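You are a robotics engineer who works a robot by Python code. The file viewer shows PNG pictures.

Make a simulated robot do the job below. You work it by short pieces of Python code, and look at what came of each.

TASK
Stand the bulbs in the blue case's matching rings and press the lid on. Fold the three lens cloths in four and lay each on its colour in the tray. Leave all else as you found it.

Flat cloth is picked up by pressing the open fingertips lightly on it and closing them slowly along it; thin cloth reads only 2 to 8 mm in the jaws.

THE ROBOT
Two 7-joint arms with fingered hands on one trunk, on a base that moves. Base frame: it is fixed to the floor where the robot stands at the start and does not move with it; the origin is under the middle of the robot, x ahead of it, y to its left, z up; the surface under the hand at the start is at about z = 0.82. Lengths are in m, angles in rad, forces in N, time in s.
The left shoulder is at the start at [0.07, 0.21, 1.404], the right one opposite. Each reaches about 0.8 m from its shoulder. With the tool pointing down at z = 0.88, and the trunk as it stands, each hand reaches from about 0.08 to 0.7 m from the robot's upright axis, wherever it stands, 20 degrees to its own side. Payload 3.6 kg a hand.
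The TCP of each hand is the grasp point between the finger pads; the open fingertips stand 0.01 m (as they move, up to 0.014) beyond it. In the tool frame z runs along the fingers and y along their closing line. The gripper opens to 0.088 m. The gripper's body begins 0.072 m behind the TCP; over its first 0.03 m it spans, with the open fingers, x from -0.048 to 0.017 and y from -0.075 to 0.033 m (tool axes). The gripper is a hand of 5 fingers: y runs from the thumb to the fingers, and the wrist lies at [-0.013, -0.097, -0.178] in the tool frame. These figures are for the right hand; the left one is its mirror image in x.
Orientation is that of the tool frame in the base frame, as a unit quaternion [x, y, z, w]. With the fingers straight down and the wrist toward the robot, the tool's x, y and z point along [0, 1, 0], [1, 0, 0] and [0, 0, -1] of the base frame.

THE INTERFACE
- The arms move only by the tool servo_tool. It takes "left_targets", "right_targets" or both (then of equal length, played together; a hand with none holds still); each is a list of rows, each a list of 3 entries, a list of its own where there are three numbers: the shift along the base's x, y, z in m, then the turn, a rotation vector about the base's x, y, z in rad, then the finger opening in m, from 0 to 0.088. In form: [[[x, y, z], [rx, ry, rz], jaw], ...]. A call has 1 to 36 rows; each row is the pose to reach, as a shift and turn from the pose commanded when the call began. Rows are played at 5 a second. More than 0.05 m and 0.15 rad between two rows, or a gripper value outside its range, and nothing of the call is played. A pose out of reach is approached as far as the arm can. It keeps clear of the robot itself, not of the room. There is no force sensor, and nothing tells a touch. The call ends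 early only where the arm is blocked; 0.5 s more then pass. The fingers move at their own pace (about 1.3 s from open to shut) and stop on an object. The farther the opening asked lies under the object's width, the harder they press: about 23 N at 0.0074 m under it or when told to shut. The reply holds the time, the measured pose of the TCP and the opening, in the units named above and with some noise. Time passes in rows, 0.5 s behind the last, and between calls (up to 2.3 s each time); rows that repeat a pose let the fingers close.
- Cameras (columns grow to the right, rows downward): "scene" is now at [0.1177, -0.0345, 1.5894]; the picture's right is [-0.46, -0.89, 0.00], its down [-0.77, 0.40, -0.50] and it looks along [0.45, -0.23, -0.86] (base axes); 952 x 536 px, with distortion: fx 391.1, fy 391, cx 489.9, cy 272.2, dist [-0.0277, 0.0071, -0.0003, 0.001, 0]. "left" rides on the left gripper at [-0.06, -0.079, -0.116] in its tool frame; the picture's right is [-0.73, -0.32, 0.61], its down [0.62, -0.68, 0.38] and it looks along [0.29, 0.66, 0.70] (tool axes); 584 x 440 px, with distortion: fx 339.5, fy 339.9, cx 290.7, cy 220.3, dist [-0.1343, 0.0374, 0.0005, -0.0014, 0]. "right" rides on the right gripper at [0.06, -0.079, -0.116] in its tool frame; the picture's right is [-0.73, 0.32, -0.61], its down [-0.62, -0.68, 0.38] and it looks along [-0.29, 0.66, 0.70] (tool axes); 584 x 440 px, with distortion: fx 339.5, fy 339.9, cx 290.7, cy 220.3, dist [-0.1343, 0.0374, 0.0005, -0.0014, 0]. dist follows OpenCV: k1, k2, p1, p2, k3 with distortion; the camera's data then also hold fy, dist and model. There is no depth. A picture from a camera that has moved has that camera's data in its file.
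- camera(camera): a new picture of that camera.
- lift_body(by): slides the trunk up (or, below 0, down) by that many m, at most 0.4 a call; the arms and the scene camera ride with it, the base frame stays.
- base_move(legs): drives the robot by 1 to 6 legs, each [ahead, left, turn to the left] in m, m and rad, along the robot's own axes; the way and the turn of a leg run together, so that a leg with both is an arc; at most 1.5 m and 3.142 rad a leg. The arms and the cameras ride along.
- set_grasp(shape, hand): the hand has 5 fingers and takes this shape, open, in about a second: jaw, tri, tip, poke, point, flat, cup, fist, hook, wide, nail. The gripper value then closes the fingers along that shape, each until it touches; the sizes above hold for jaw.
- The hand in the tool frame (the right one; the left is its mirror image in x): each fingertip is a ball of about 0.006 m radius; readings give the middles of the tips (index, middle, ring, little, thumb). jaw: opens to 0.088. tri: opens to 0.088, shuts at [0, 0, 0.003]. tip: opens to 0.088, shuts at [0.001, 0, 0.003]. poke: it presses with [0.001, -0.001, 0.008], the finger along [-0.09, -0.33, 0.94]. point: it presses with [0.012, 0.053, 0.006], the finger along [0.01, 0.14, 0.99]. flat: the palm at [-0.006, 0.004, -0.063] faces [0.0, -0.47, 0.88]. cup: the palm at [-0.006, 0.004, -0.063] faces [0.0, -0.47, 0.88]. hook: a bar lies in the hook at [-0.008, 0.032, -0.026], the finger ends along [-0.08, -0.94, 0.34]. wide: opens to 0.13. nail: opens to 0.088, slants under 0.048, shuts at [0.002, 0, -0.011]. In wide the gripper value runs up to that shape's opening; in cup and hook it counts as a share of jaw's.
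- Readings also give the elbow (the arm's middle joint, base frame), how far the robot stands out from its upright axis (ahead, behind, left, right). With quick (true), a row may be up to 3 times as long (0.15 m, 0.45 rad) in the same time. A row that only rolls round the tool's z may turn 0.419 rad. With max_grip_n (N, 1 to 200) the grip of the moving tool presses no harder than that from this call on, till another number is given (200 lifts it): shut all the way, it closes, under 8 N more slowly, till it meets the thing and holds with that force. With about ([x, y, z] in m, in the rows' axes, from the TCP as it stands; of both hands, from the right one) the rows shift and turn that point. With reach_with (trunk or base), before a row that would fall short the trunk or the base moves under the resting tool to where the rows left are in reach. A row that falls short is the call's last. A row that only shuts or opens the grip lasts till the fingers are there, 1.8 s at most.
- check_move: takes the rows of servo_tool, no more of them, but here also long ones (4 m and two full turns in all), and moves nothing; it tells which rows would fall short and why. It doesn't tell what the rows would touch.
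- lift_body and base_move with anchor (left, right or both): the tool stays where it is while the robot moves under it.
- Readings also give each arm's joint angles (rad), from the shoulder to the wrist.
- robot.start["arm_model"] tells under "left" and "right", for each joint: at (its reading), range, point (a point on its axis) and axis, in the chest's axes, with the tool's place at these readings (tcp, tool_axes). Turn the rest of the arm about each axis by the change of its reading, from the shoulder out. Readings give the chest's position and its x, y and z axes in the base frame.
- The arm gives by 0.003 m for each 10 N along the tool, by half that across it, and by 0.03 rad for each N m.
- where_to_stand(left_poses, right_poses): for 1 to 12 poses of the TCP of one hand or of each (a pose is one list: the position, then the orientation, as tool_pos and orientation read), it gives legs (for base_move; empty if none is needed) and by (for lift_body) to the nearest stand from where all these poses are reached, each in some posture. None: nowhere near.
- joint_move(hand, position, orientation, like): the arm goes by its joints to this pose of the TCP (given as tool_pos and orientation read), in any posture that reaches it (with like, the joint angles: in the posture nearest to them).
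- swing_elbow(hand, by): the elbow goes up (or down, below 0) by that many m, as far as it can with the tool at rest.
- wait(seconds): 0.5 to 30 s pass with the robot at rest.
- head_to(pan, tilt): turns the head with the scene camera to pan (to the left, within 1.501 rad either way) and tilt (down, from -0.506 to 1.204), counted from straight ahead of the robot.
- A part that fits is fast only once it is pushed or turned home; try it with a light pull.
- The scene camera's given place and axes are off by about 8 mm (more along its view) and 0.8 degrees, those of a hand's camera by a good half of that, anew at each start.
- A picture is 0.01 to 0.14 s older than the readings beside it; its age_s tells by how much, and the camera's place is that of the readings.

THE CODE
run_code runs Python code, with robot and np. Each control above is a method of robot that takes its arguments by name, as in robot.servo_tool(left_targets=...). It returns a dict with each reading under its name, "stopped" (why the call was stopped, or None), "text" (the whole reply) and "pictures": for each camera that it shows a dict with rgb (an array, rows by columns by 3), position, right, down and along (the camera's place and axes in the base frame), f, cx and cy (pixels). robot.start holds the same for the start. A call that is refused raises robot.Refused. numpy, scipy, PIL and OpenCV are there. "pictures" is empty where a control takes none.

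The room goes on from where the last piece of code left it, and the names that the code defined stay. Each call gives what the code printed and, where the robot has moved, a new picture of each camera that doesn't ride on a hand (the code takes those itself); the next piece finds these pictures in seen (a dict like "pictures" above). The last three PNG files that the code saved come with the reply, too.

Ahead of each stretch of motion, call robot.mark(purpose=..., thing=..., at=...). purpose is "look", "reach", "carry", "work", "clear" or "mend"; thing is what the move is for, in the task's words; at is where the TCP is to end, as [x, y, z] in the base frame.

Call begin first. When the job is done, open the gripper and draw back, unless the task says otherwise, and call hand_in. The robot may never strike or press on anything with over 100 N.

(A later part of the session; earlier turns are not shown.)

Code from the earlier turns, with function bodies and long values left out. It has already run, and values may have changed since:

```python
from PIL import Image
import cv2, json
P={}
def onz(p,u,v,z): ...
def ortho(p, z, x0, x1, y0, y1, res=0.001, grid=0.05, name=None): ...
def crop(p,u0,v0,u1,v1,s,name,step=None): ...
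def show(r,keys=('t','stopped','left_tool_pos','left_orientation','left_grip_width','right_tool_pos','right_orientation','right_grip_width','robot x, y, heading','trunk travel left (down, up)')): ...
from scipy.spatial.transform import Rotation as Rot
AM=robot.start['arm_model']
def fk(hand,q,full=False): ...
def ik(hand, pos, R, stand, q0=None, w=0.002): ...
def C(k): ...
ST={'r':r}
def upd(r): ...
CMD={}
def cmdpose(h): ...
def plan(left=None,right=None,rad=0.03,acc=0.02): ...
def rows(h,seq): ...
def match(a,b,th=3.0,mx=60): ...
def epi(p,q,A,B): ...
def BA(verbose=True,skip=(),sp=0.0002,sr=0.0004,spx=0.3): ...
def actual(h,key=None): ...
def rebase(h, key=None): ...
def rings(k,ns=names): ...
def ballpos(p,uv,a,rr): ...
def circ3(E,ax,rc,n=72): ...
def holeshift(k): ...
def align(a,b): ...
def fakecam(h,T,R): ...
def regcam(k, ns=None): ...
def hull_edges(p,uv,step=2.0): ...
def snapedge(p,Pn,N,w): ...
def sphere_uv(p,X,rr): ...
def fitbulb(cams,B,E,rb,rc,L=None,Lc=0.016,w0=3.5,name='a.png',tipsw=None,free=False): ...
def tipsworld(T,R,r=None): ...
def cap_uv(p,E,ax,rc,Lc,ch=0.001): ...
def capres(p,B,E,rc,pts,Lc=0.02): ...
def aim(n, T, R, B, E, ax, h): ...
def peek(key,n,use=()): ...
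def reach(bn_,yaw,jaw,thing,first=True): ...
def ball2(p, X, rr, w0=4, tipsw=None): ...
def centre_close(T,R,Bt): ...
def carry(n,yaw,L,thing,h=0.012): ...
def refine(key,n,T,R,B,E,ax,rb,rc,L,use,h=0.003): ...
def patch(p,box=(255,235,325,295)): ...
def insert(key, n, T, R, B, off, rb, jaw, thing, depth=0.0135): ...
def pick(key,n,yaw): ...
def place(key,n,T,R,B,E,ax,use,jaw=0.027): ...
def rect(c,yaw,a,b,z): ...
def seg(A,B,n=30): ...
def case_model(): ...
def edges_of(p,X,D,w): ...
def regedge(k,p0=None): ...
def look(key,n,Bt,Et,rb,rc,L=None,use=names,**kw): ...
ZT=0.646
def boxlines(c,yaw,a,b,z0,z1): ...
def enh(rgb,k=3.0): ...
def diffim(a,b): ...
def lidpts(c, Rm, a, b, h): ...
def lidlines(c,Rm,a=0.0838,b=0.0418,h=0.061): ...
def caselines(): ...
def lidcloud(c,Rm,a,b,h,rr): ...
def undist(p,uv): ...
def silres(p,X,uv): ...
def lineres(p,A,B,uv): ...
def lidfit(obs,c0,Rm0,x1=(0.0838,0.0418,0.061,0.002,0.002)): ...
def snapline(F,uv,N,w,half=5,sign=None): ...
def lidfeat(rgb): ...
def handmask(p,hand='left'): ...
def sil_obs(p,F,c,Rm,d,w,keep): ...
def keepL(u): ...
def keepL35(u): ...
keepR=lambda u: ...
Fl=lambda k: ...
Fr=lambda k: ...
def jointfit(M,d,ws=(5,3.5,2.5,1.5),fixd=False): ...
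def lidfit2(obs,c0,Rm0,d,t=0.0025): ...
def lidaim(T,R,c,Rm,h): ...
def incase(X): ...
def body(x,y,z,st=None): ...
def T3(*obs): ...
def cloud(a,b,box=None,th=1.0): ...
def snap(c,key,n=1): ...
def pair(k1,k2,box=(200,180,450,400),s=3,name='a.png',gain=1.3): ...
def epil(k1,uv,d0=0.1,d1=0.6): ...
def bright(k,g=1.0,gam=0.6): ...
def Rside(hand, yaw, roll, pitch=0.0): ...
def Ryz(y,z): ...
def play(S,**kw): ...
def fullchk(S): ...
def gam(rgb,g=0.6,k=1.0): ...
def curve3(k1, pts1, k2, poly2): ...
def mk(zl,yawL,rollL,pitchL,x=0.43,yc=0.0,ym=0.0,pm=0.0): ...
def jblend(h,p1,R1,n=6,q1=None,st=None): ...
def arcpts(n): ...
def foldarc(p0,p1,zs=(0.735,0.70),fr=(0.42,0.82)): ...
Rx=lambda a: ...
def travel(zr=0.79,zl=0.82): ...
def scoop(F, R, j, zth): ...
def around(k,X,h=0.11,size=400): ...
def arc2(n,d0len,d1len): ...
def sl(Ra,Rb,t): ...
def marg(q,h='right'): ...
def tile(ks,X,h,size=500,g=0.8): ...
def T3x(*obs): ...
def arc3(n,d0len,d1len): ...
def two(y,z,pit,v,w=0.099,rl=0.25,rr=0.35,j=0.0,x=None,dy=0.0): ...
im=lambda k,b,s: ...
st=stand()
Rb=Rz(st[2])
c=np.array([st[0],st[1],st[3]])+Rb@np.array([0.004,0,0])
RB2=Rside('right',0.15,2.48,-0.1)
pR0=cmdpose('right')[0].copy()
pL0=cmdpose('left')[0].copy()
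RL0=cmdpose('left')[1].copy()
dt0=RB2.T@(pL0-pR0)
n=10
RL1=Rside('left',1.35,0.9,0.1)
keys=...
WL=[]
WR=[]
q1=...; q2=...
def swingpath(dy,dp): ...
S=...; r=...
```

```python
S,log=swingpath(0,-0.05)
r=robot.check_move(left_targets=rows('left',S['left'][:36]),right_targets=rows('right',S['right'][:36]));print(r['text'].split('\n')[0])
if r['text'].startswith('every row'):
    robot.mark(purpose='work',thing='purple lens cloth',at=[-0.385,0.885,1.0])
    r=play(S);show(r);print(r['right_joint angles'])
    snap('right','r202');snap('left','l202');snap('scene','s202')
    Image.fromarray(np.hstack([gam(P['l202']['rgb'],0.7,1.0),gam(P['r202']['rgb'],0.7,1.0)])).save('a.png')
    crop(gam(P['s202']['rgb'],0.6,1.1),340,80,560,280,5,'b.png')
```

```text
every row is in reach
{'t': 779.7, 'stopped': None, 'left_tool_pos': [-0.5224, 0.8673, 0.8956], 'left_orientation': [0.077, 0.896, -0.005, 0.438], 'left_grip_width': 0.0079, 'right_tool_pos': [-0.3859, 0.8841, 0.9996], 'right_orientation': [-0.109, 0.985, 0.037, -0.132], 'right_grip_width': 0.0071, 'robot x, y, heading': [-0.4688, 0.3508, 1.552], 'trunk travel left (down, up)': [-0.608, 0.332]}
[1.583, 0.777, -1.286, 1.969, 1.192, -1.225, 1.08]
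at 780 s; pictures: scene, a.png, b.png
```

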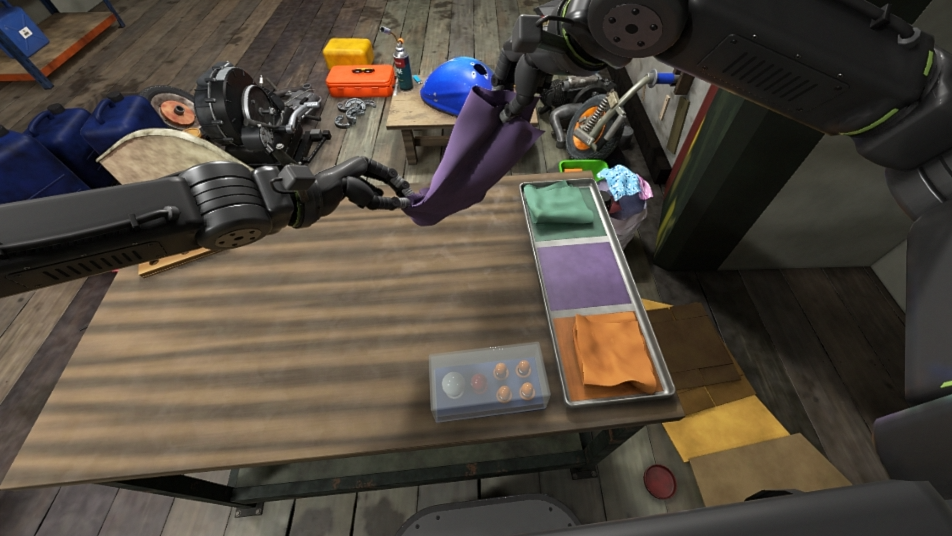

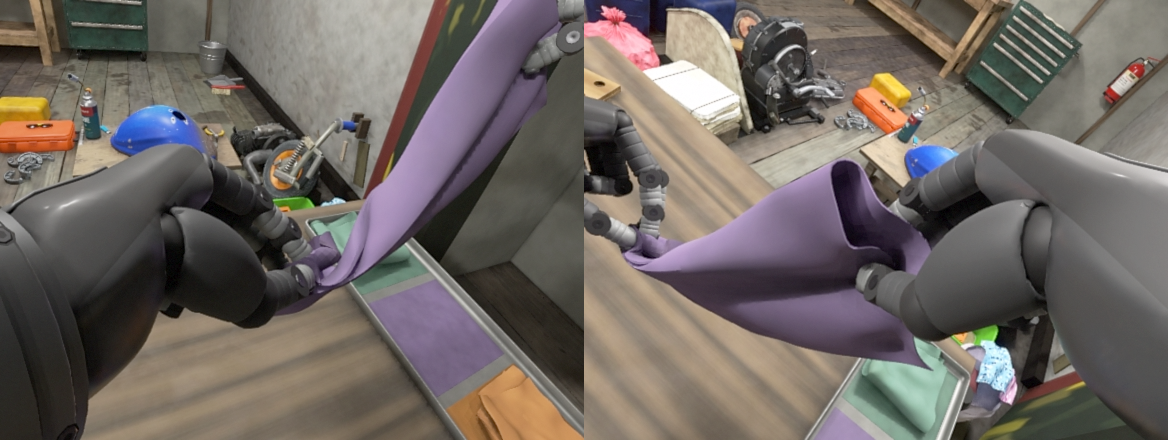

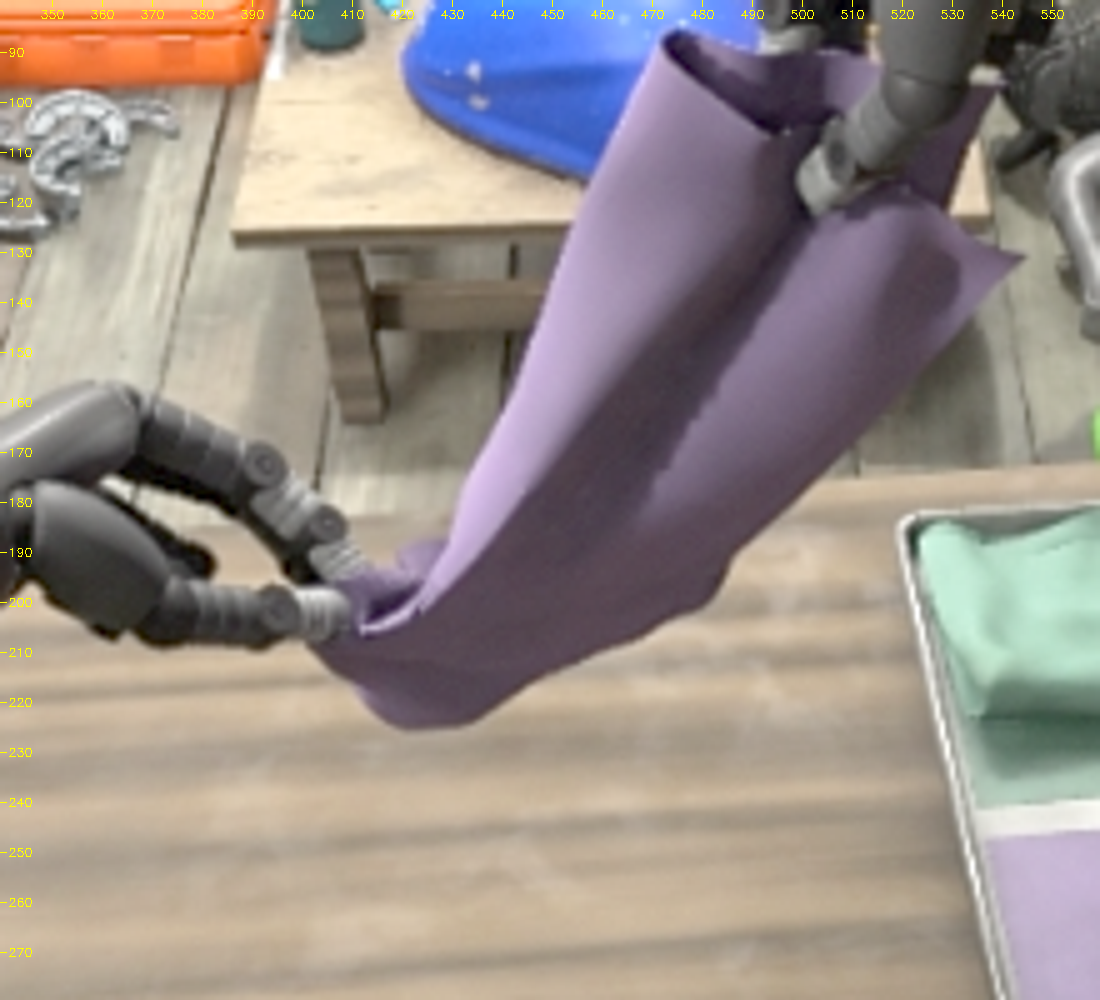

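```python
p,R=cmdpose('left');pR,RR=cmdpose('right')
RV=Rside('left',1.1,0.6,0.1);tV=np.array([-0.60,0.82,0.81])
RY=Rside('right',np.pi,-0.3,0.2);tY=np.array([-0.40,0.886,0.93])
robot.mark(purpose='carry',thing='purple lens cloth',at=tY.tolist())
S=plan(left=[(p+[0.004,0,-0.008],R,0.035,0.003),(p+[-0.03,-0.005,-0.005],R,0.045,0.015),(tV,RV,0.045,0.035)],
       right=[(pR+[0.001,0,0],RR,0.0,0.003),(pR+[0.003,0,0],sl(RR,RY,0.08),0.0,0.02),(tY,RY,0.0,0.035)])
r=robot.check_move(left_targets=rows('left',S['left'][:36]),right_targets=rows('right',S['right'][:36]));print(len(S['left']),r['text'].split('\n')[0])
if r['text'].startswith('every row'):
    r=play(S);show(r);print(r['right_joint angles'])
    snap('right','r203');snap('left','l203');snap('scene','s203')
    Image.fromarray(np.hstack([gam(P['l203']['rgb'],0.7,1.0),gam(P['r203']['rgb'],0.7,1.0)])).save('a.png')
    crop(gam(P['s203']['rgb'],0.6,1.1),420,100,600,300,5,'b.png')
```

```text
20 every row is in reach
{'t': 784.7, 'stopped': None, 'left_tool_pos': [-0.6, 0.8216, 0.809], 'left_orientation': [0.208, 0.931, -0.022, 0.3], 'left_grip_width': 0.0437, 'right_tool_pos': [-0.4001, 0.8864, 0.9299], 'right_orientation': [0.707, -0.685, -0.174, -0.036], 'right_grip_width': 0.0071, 'robot x, y, heading': [-0.4688, 0.3508, 1.552], 'trunk travel left (down, up)': [-0.608, 0.332]}
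[1.344, 0.752, -1.222, 1.728, 1.81, -0.977, -0.876]
at 785 s; pictures: scene, a.png, b.png
```

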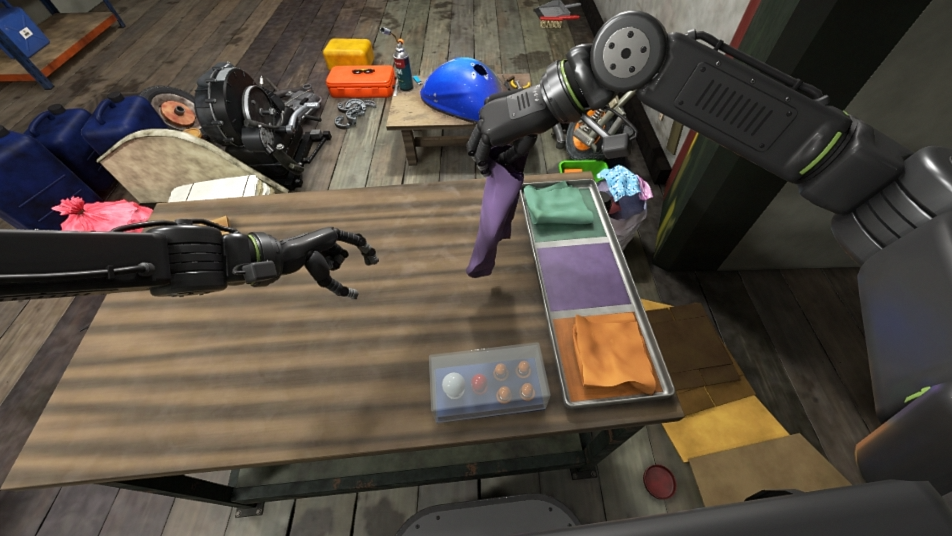

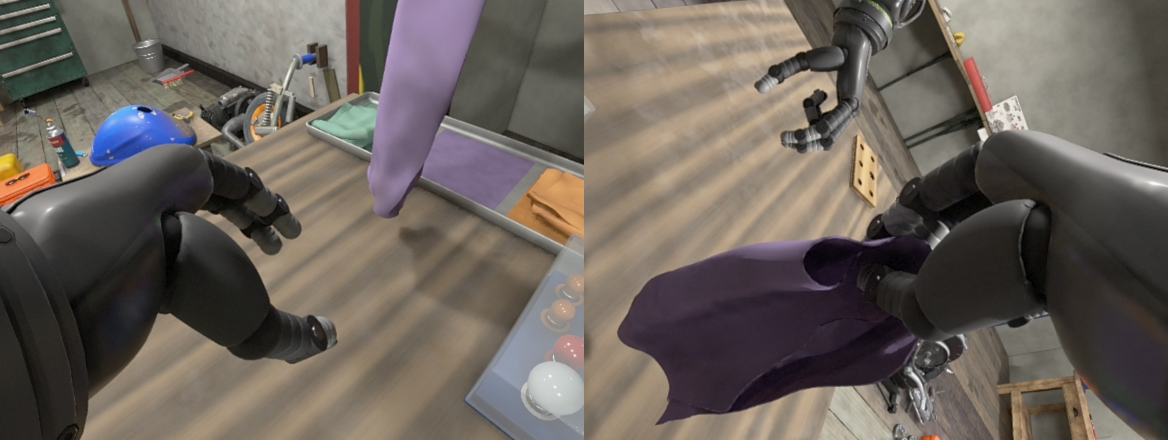

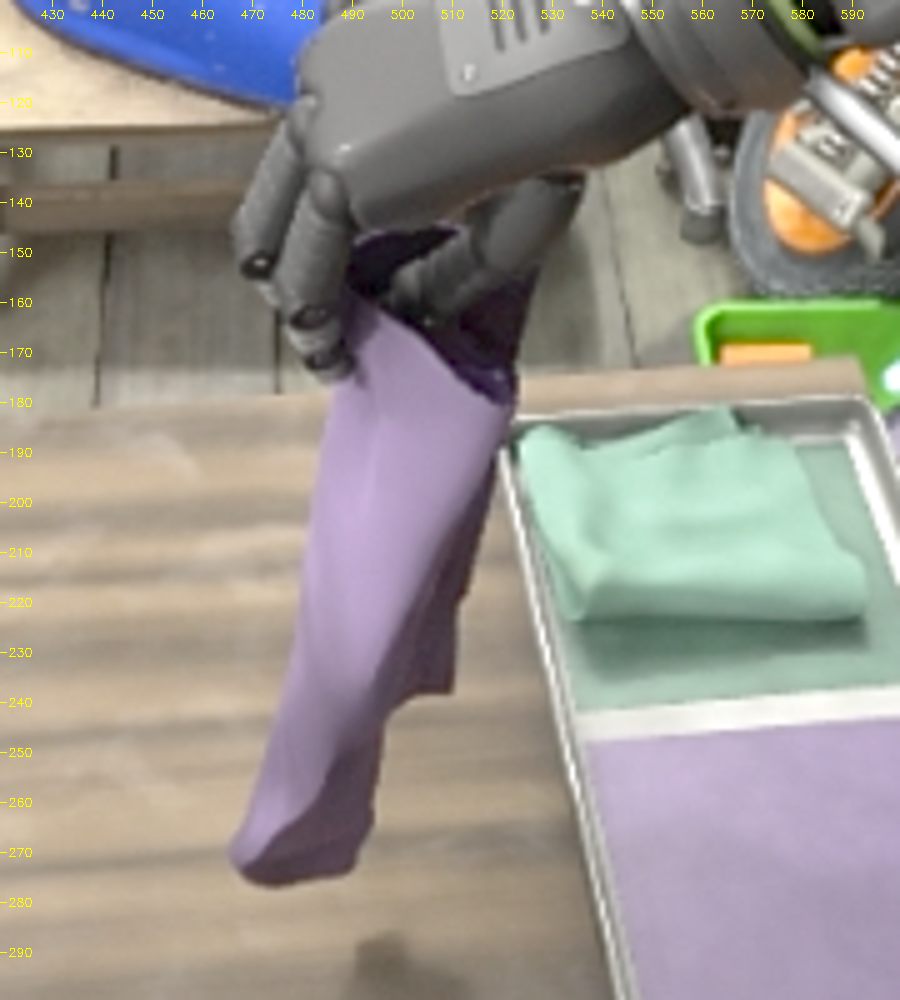

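```python
snap('right','r204');snap('left','l204');snap('scene','s204')
crop(gam(P['r204']['rgb'],0.45,1.2),20,210,360,440,3,'a.png')
crop(gam(P['l204']['rgb'],0.7,1.0),340,0,520,240,4,'b.png')
crop(gam(P['s204']['rgb'],0.5,1.2),450,130,540,290,7,'c.png')
```

```text
at 785 s; pictures: a.png, b.png, c.png
```

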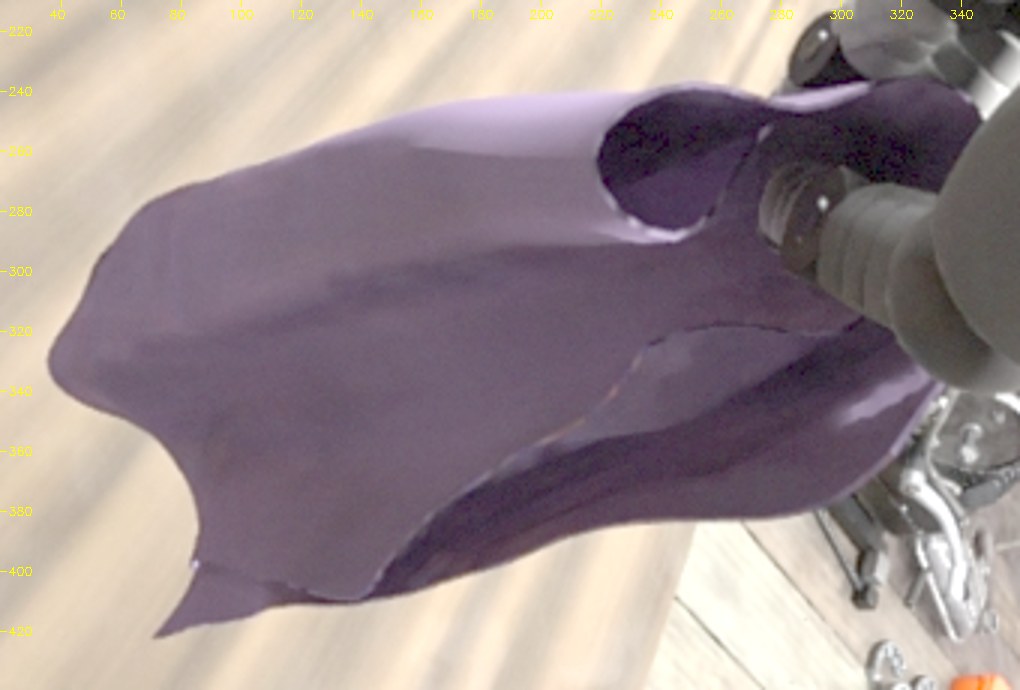

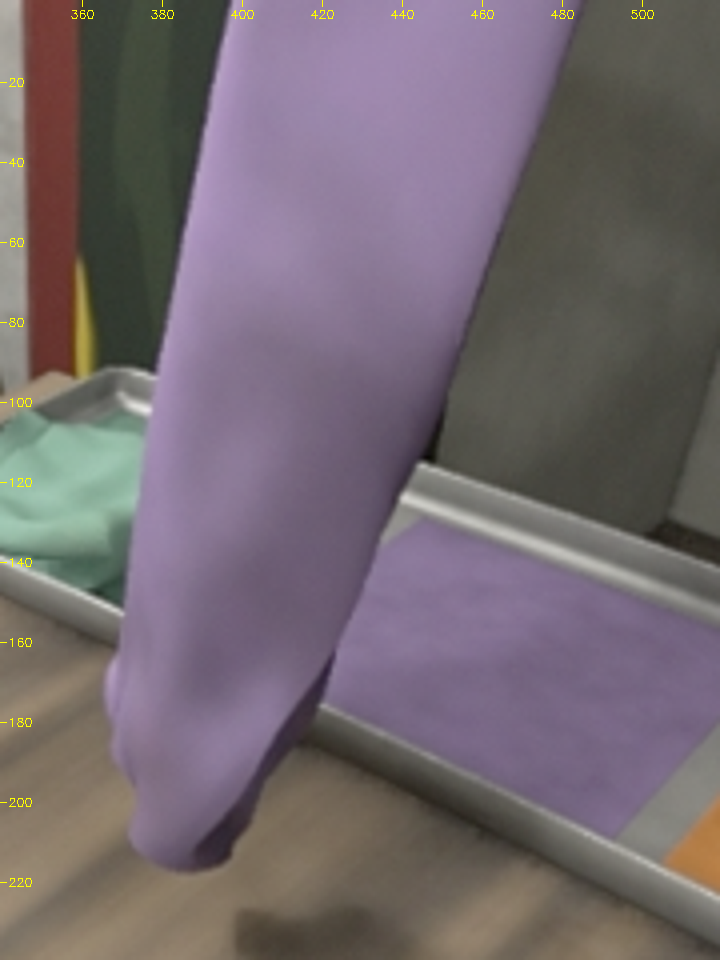

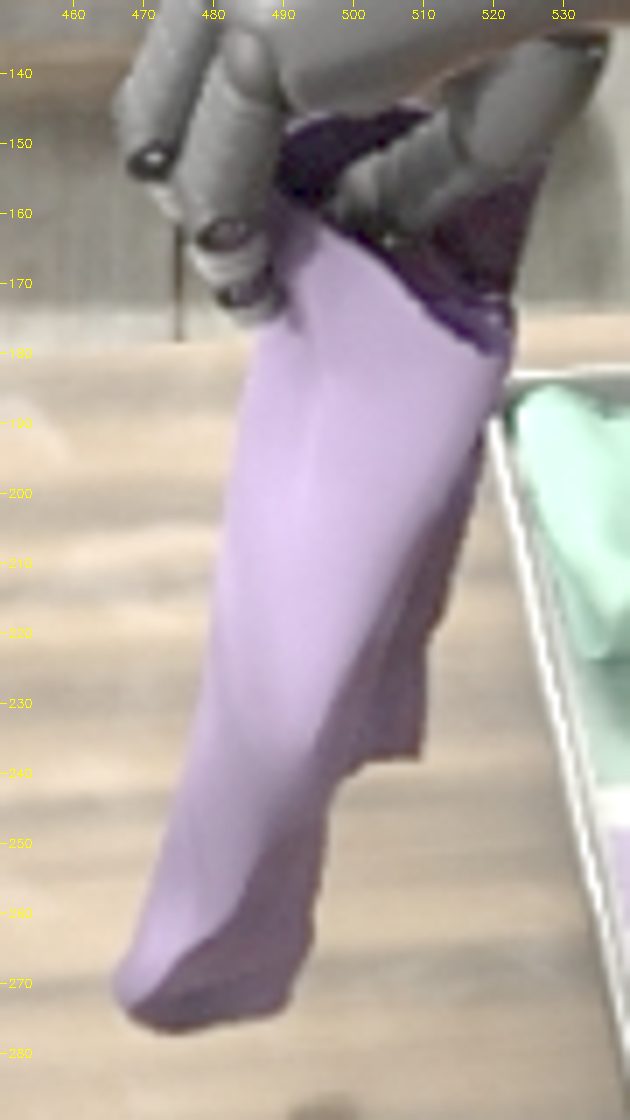

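```python
print('creaseEnd',T3(('r204',37,331),('s204',474,277),('l204',388,217)),T3(('r204',37,331),('s204',474,277)),T3(('r204',37,331),('l204',385,217)))
silS=[(466,270),(468,275),(475,277),(490,274),(494,262),(496,243),(501,238),(509,237),(510,222),(513,210),(519,190),(522,175),(524,160),(528,148)]
print('bottom edge');curve3('r204',[(45,343),(62,350),(78,365),(86,385),(84,398),(72,421)],'s204',silS)
print('A edge');curve3('r204',[(110,403),(140,409),(165,378),(200,358),(235,325)],'s204',silS)
print('B edge');curve3('r204',[(110,411),(200,392),(290,380),(320,355)],'s204',silS)
print('top loop',T3(('r204',222,272),('s204',521,180)))
print(onz(C('l204'),372,205,0.72),onz(C('l204'),366,172,0.72))
```

```text
creaseEnd (array([-0.4203,  0.886 ,  0.6773]), np.float64(11.4)) (array([-0.4256,  0.8965,  0.6534]), np.float64(12.5)) (array([-0.4121,  0.8884,  0.6722]), np.float64(4.3))
bottom edge
(45, 343) [-0.409   0.8982  0.6666] [487. 275.] 0.1
(62, 350) [-0.4296  0.9309  0.6164] [475. 277.] 0.1
(78, 365) [-0.3728  0.8885  0.7836] [509. 236.] 0.0
(86, 385) [-0.4432  1.0158  0.5247] [466. 270.] 0.0
(84, 398) [-0.4413  1.0444  0.4793] [467. 272.] 0.0
(72, 421) [-0.3811  0.9824  0.6184] [495. 254.] 0.0
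A edge
(110, 403) [-0.3657  0.9195  0.7843] [510. 221.] 0.1
(140, 409) [-0.3611  0.9178  0.8206] [514. 206.] 0.1
(165, 378) [-0.3632  0.8934  0.8655] [517. 196.] 0.1
(200, 358) [-0.3629  0.8817  0.8982] [520. 184.] 0.1
(235, 325) [-0.3644  0.869   0.9247] [522. 175.] 0.1
B edge
(110, 411) [-0.3643  0.9269  0.776 ] [510. 221.] 0.0
(200, 392) [-0.3585  0.8986  0.8857] [521. 182.] 0.1
(290, 380) [-0.357   0.8924  0.9342] [525. 157.] 0.1
(320, 355) [-0.3578  0.8817  0.9509] [527. 152.] 0.1
top loop (array([-0.3695,  0.8509,  0.9318]), np.float64(2.2))
[-0.4505  0.884   0.72  ] [-0.412   0.9215  0.72  ]
at 785 s; pictures: none, as the robot has not moved
```

```python
RYs=lambda yaw,pit,rl=-0.3: Rside('right',yaw,rl,pit)
WR=[(np.array([-0.535,0.893,0.89]),RYs(3.65,0.15),0.0,0.025),(np.array([-0.515,0.892,0.852]),RYs(3.62,0.25),0.0,0.012),(np.array([-0.44,0.889,0.79]),RYs(3.45,0.35),0.0,0.015),(np.array([-0.355,0.887,0.742]),RYs(3.25,0.4),0.0,0.015)]
tV=np.array([-0.69,0.79,0.83])
WL=[(tV,RV,0.045,0.035),(tV+[0.004,0,0],RV,0.045,0.035),(tV+[0.03,0,0],RV,0.045,0.035),(tV+[0.07,0,0],RV,0.045,0.035)]
WL=[(tV,RV,0.045,0.035)]*4
S=plan(left=WL,right=WR,rad=0.015)
r=robot.check_move(left_targets=rows('left',S['left'][:36]),right_targets=rows('right',S['right'][:36]));print(len(S['left']),r['text'].split('\n')[0])
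if r['text'].startswith('every row'):
    robot.mark(purpose='carry',thing='purple lens cloth',at=WR[-1][0].tolist())
    r=play(S);show(r)
    snap('right','r205');snap('left','l205');snap('scene','s205')
    Image.fromarray(np.hstack([gam(P['l205']['rgb'],0.7,1.0),gam(P['r205']['rgb'],0.6,1.0)])).save('a.png')
    ortho(P['s205'],ZT,-0.65,-0.1,0.72,1.1,0.0006,0.05,'b.png')
```

```text
25 every row is in reach
{'t': 790.7, 'stopped': None, 'left_tool_pos': [-0.6894, 0.7909, 0.8281], 'left_orientation': [0.208, 0.93, -0.022, 0.301], 'left_grip_width': 0.0437, 'right_tool_pos': [-0.3566, 0.8869, 0.7425], 'right_orientation': [0.743, -0.623, -0.238, 0.05], 'right_grip_width': 0.0046, 'robot x, y, heading': [-0.4688, 0.3508, 1.552], 'trunk travel left (down, up)': [-0.608, 0.332]}
at 791 s; pictures: scene, a.png, b.png
```

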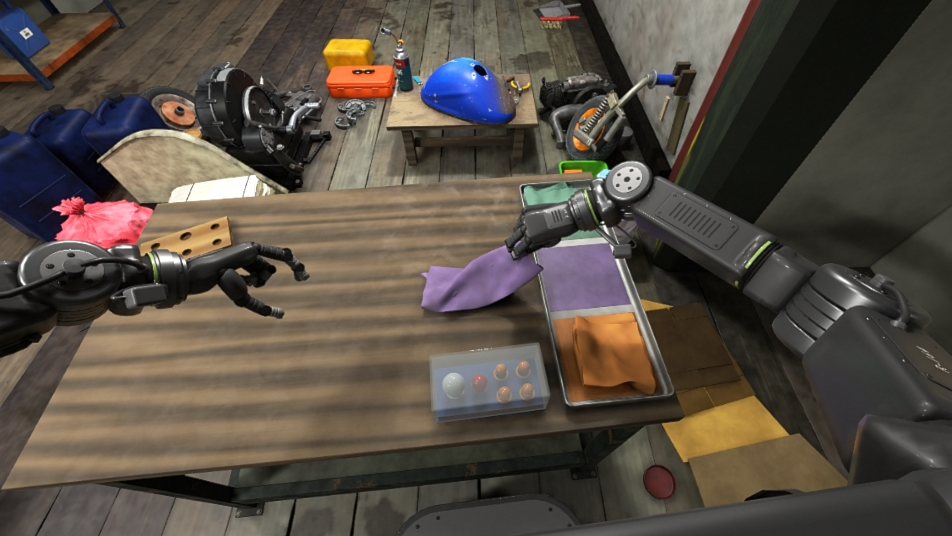

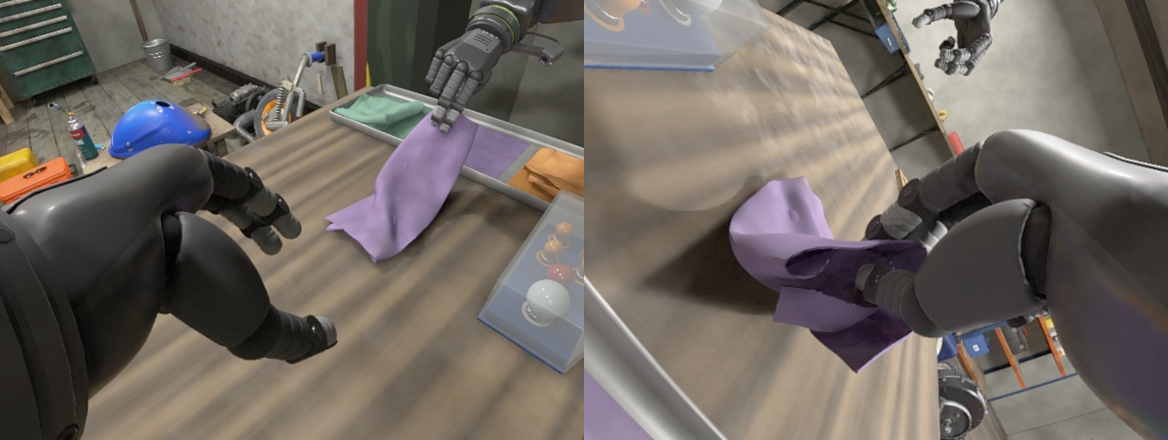

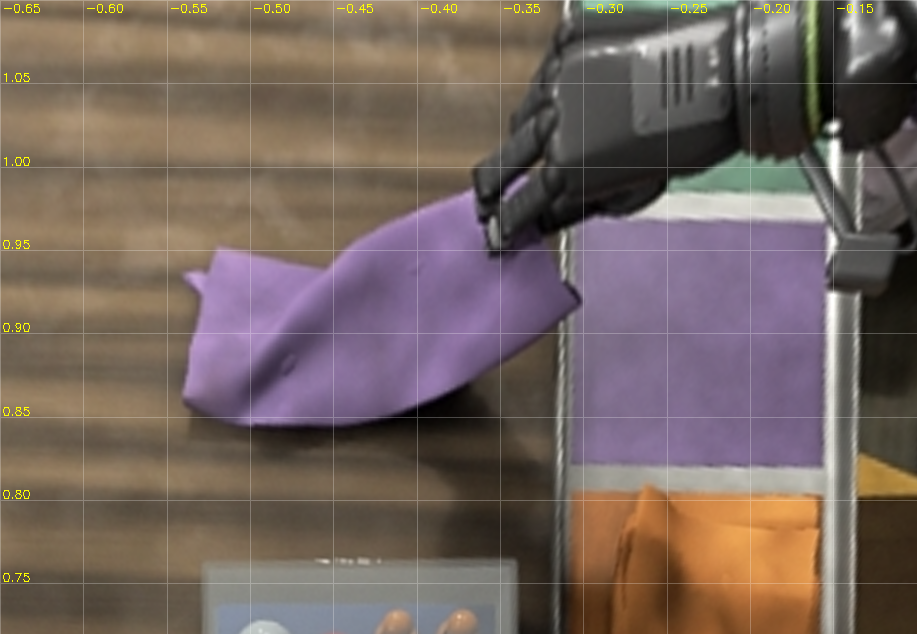

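```python
tZ=np.array([-0.405,0.887,0.80])
S=plan(right=[(tZ,RYs(3.7,-0.25,-0.35),0.0,0.025)])
r=robot.check_move(right_targets=rows('right',S['right'][:36]));print(len(S['right']),r['text'].split('\n')[0])
if r['text'].startswith('every row'):
    robot.mark(purpose='mend',thing='purple lens cloth',at=tZ.tolist())
    r=play(S);show(r);print(r['right_joint angles'])
    snap('right','r206');snap('left','l206');snap('scene','s206')
    Image.fromarray(np.hstack([im('l206',(300,20,520,280),2.5),cv2.resize(gam(P['r206']['rgb'],0.55,1.1)[140:440,60:400],(737,650))])).save('a.png')
    ortho(P['s206'],ZT,-0.65,-0.1,0.72,1.1,0.0006,0.05,'b.png')
```

```text
10 every row is in reach
{'t': 793.4, 'stopped': None, 'left_tool_pos': [-0.6898, 0.7909, 0.828], 'left_orientation': [0.208, 0.93, -0.022, 0.301], 'left_grip_width': 0.0437, 'right_tool_pos': [-0.4049, 0.8878, 0.8001], 'right_orientation': [0.844, -0.493, -0.09, -0.191], 'right_grip_width': 0.0042, 'robot x, y, heading': [-0.4688, 0.3508, 1.552], 'trunk travel left (down, up)': [-0.608, 0.332]}
[1.26, 0.571, -1.384, 1.585, 1.569, -1.129, -1.293]
at 794 s; pictures: scene, a.png, b.png
```

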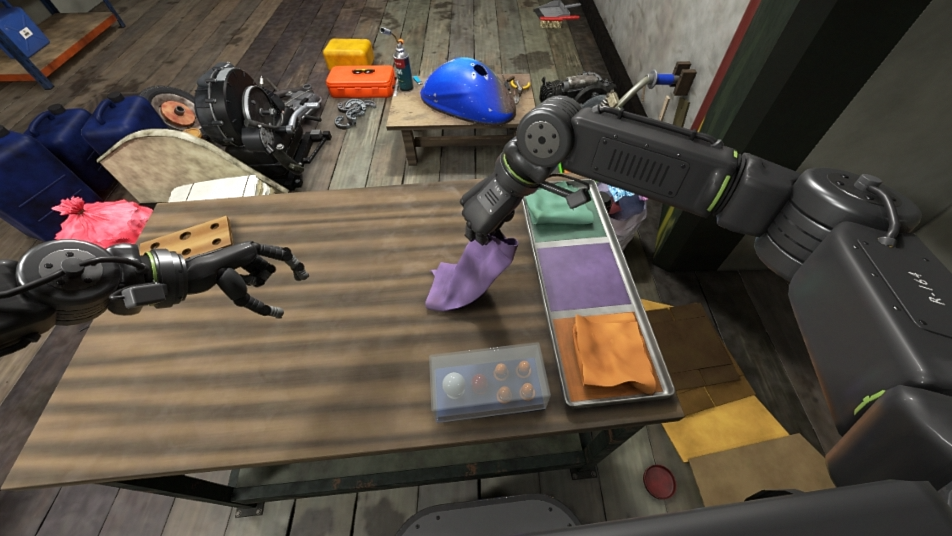

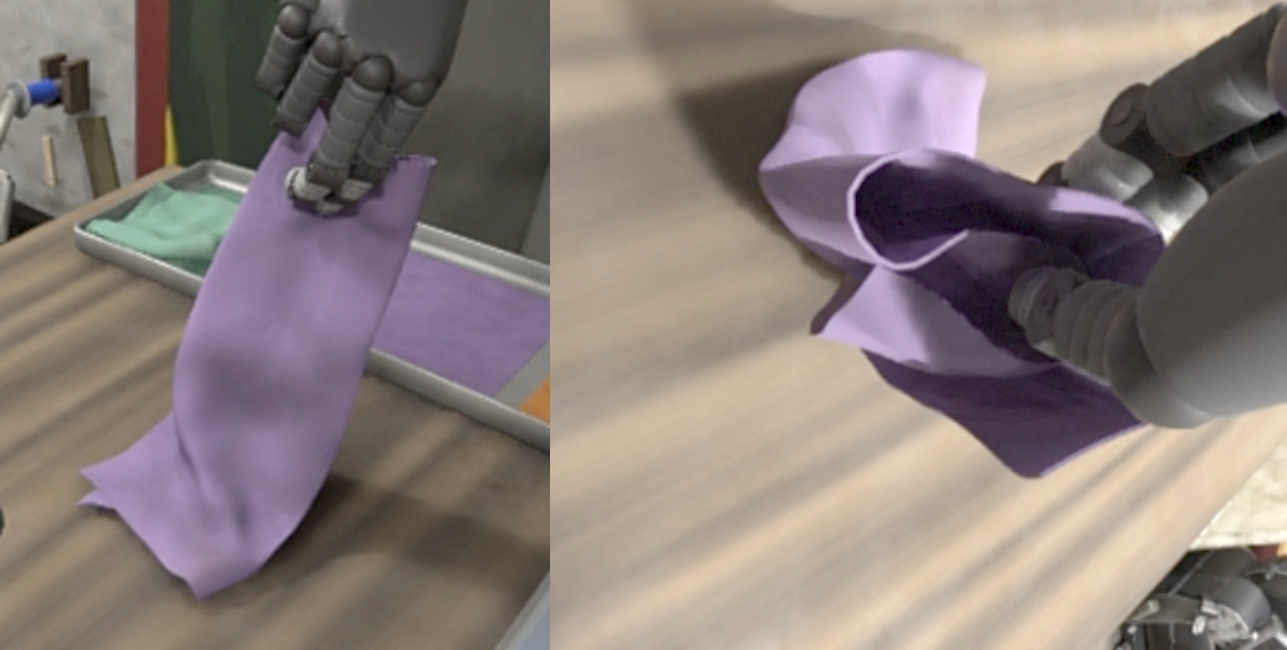

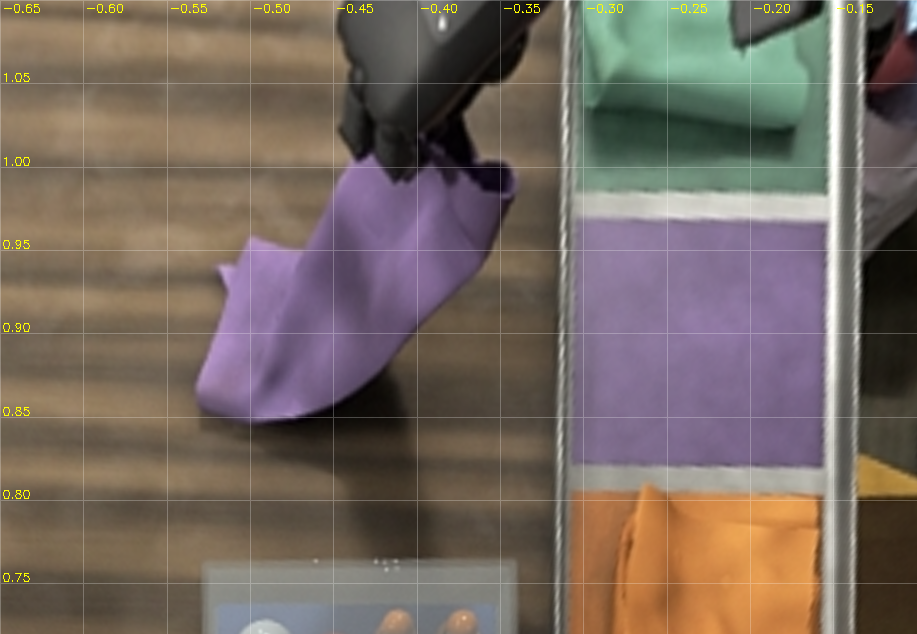

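```python
tZ=np.array([-0.39,0.87,0.95]);RZ=Rside('right',1.55,0.3,0.15)
RV2=Rside('left',1.85,0.95,-0.2);tV2=np.array([-0.495,0.825,0.965])
R0=cmdpose('right')[1]
S=plan(right=[(np.array([-0.43,0.885,0.885]),sl(R0,RZ,0.25),0.0,0.03),(tZ,RZ,0.0,0.04)],left=[(np.array([-0.64,0.80,0.87]),sl(RV,RV2,0.3),0.045,0.04),(tV2,RV2,0.045,0.04)])
r=robot.check_move(left_targets=rows('left',S['left'][:36]),right_targets=rows('right',S['right'][:36]));print(len(S['right']),r['text'].split('\n')[0])
if r['text'].startswith('every row'):
    robot.mark(purpose='mend',thing='purple lens cloth',at=tZ.tolist())
    r=play(S);show(r);print(r['right_joint angles'])
    snap('right','r207');snap('left','l207');snap('scene','s207')
    Image.fromarray(np.hstack([gam(P['l207']['rgb'],0.7,1.0),gam(P['r207']['rgb'],0.6,1.0)])).save('a.png')
    crop(gam(P['s207']['rgb'],0.55,1.1),400,80,580,290,5,'b.png')
```

```text
23 left hand would fall short: row 4, 5, 6, 7, 8, 9, 10, 11, 12, 13, 14, 15, 16, 17, 18, 19, 20, 21, 22, 23 (row 4: joint 3, 7 at its end (1 is at the shoulder); short by 0.009 m and 0.035 rad; another posture of the arm reaches the last pose; with reach_with the robot looks for a place from which the rows are in reach)
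at 794 s; pictures: scene
```

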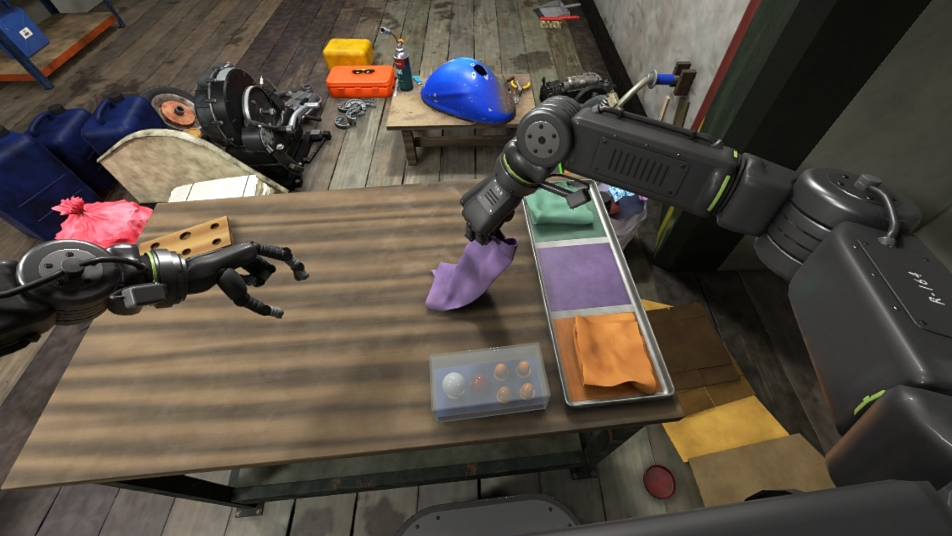

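```python
ql=np.array(ST['r']['left_joint angles']);print(ql,ST['r']['left_elbow'],np.round(AM['left']['range'],2).tolist())
qA=np.array(P['s179']['r']['left_joint angles']);print(qA)
for q0 in (ql,qA):
    q,e,el=ik('left',tV2,RV2,st,q0);print(np.round(q,2),round(e,4),marg(q,'left'),np.round(el,2))
qt=q
for t in np.linspace(0,1,7):
    T,Rt,pts=fk('left',ql+(qt-ql)*t,True);T=Rb@T+c;Rt=Rb@Rt
    print(round(t,2),np.round(T,3),'wrist',np.round(T+Rt@[0.013,-0.097,-0.178],2),'cam',np.round(T+Rt@[-0.06,-0.079,-0.116],2),'el',np.round(Rb@pts[3]+c,2))
```

```text
[ 2.103  1.368 -2.543  2.039 -0.791  0.361  2.852] [-0.9732, 0.5132, 1.0897] [[-1.15, 2.97], [-0.4, 2.57], [-2.57, 2.57], [0.03, 2.51], [-2.86, 2.86], [-1.41, 1.41], [-3.0, 3.0]]
[ 1.072  0.384 -1.78   1.679  0.056 -1.065  2.105]
[ 1.27  0.95 -1.26  2.29  0.87 -0.9   2.01] 0.0 0.22 [-0.91  0.62  1.02]
[ 1.27  0.95 -1.26  2.29  0.87 -0.9   2.01] 0.0 0.22 [-0.91  0.62  1.02]
0.0 [-0.69   0.789  0.832] wrist [-0.84  0.73  0.96] cam [-0.74  0.71  0.95] el [-0.97  0.51  1.09]
0.17 [-0.638  0.827  0.887] wrist [-0.8   0.75  0.98] cam [-0.7   0.73  0.99] el [-0.97  0.53  1.09]
0.33 [-0.596  0.855  0.933] wrist [-0.76  0.75  1.  ] cam [-0.66  0.75  1.02] el [-0.96  0.56  1.09]
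0.5 [-0.563  0.871  0.963] wrist [-0.72  0.75  1.02] cam [-0.63  0.76  1.05] el [-0.95  0.58  1.08]
0.67 [-0.537  0.873  0.976] wrist [-0.68  0.74  1.03] cam [-0.59  0.76  1.07] el [-0.93  0.6   1.06]
0.83 [-0.514  0.859  0.974] wrist [-0.66  0.73  1.05] cam [-0.57  0.76  1.08] el [-0.92  0.61  1.04]
1.0 [-0.495  0.825  0.965] wrist [-0.64  0.72  1.07] cam [-0.55  0.75  1.09] el [-0.91  0.62  1.02]
at 794 s; pictures: none, as the robot has not moved
```

```python
S=plan(right=[(np.array([-0.43,0.885,0.885]),sl(R0,RZ,0.25),0.0,0.03),(tZ,RZ,0.0,0.04)])
r=robot.check_move(right_targets=rows('right',S['right'][:36]));print(len(S['right']),r['text'].split('\n')[0])
if r['text'].startswith('every row'):
    robot.mark(purpose='mend',thing='purple lens cloth',at=tZ.tolist())
    r=play(S)
    robot.mark(purpose='reach',thing='purple lens cloth',at=tV2.tolist())
    r=upd(robot.joint_move(hand='left',position=tV2.tolist(),orientation=Rot.from_matrix(RV2).as_quat().tolist(),like=qt.tolist()));CMD.pop('left',None);show(r);print(r['left_joint angles'],r['right_joint angles'])
    snap('right','r207');snap('left','l207');snap('scene','s207')
    Image.fromarray(np.hstack([gam(P['l207']['rgb'],0.7,1.0),gam(P['r207']['rgb'],0.6,1.0)])).save('a.png')
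    crop(gam(P['s207']['rgb'],0.55,1.1),400,80,580,290,5,'b.png')
```

```text
23 every row is in reach
{'t': 801.1, 'stopped': None, 'left_tool_pos': [-0.4953, 0.8249, 0.9652], 'left_orientation': [-0.078, 0.883, -0.026, 0.462], 'left_grip_width': 0.0437, 'right_tool_pos': [-0.3908, 0.8693, 0.9492], 'right_orientation': [0.019, 0.985, 0.076, -0.152], 'right_grip_width': 0.0038, 'robot x, y, heading': [-0.4688, 0.3508, 1.552], 'trunk travel left (down, up)': [-0.608, 0.332]}
[1.218, 0.949, -1.192, 2.302, 0.873, -0.927, 1.984] [1.457, 0.775, -1.347, 2.15, 0.838, -1.326, 1.522]
at 801 s; pictures: scene, a.png, b.png
```

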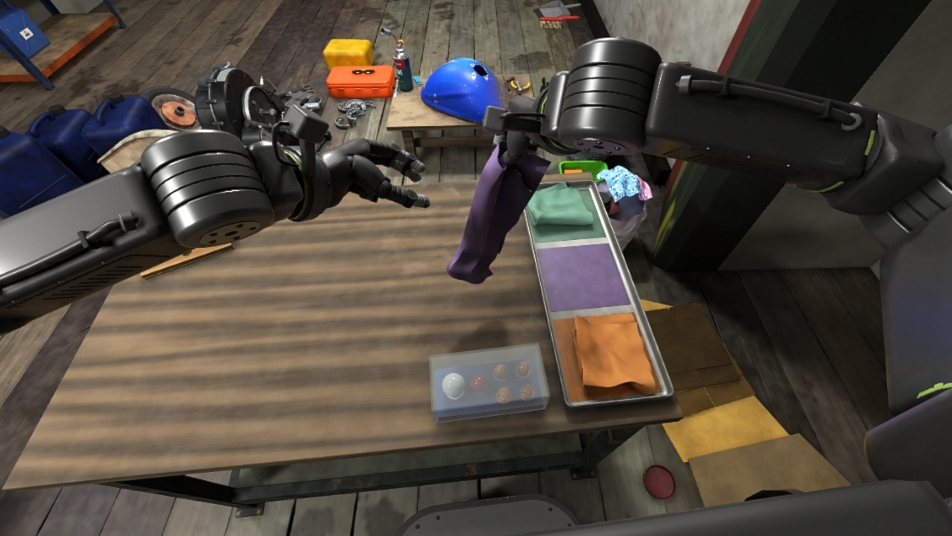

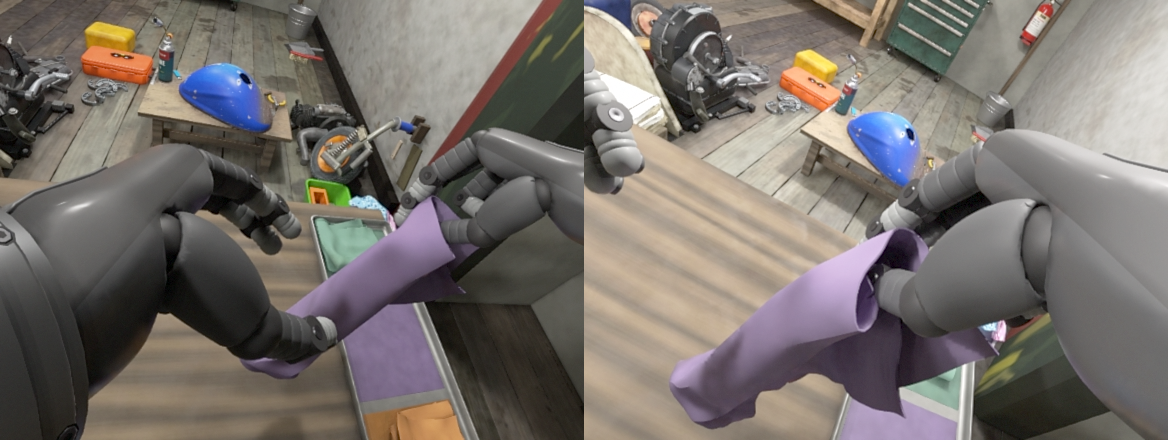

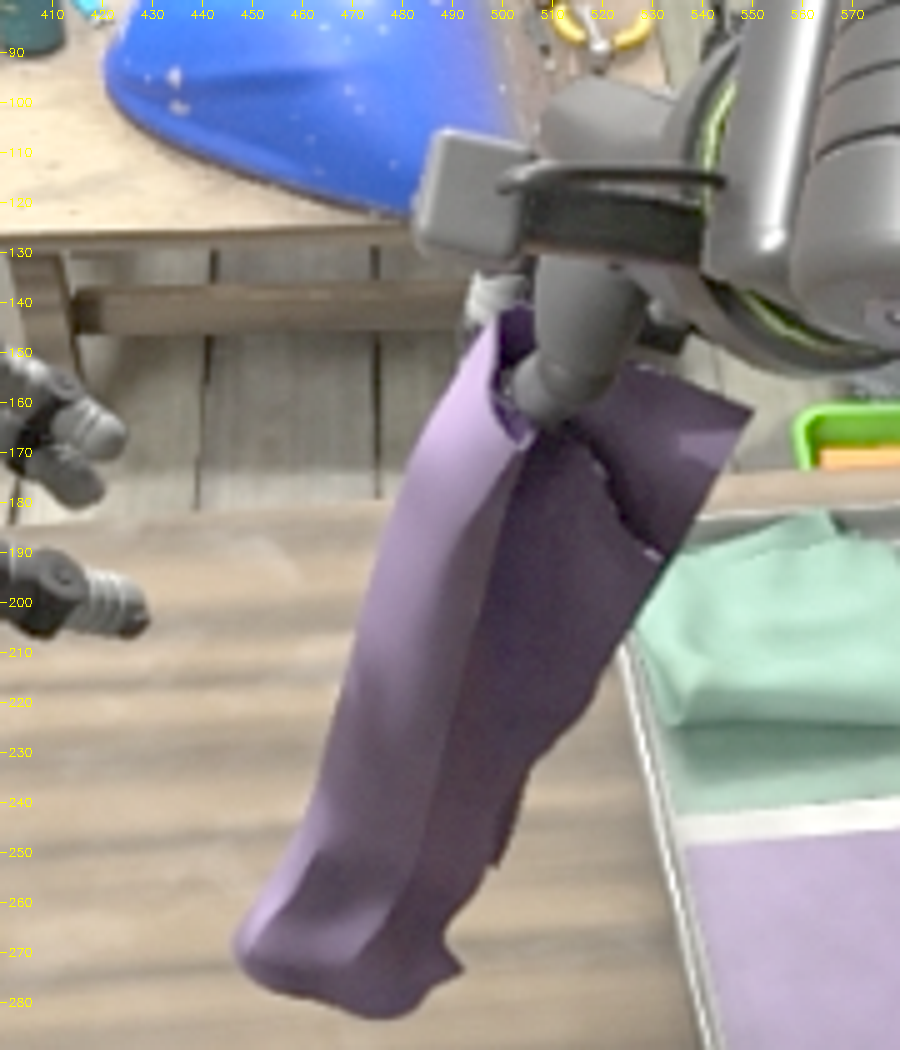

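```python
tZ=np.array([-0.39,0.885,0.925]);RZ=Rside('right',1.65,-0.03,0.25)
S=plan(right=[(tZ,RZ,0.0,0.02)])
r=robot.check_move(right_targets=rows('right',S['right'][:36]));print(len(S['right']),r['text'].split('\n')[0])
if r['text'].startswith('every row'):
    robot.mark(purpose='mend',thing='purple lens cloth',at=tZ.tolist())
    r=play(S);show(r);print(r['right_joint angles'])
    snap('right','r208');snap('left','l208');snap('scene','s208')
    Image.fromarray(np.hstack([gam(P['l208']['rgb'],0.7,1.0),gam(P['r208']['rgb'],0.6,1.0)])).save('a.png')
    crop(gam(P['s208']['rgb'],0.55,1.1),420,90,580,300,5,'b.png')
```

```text
7 every row is in reach
{'t': 803.0, 'stopped': None, 'left_tool_pos': [-0.4956, 0.8253, 0.9653], 'left_orientation': [-0.078, 0.883, -0.025, 0.462], 'left_grip_width': 0.0437, 'right_tool_pos': [-0.3915, 0.885, 0.9243], 'right_orientation': [-0.042, 0.991, 0.127, 0.008], 'right_grip_width': 0.0038, 'robot x, y, heading': [-0.4688, 0.3508, 1.552], 'trunk travel left (down, up)': [-0.608, 0.332]}
[1.717, 0.653, -1.712, 2.105, 0.738, -1.34, 1.487]
at 804 s; pictures: scene, a.png, b.png
```

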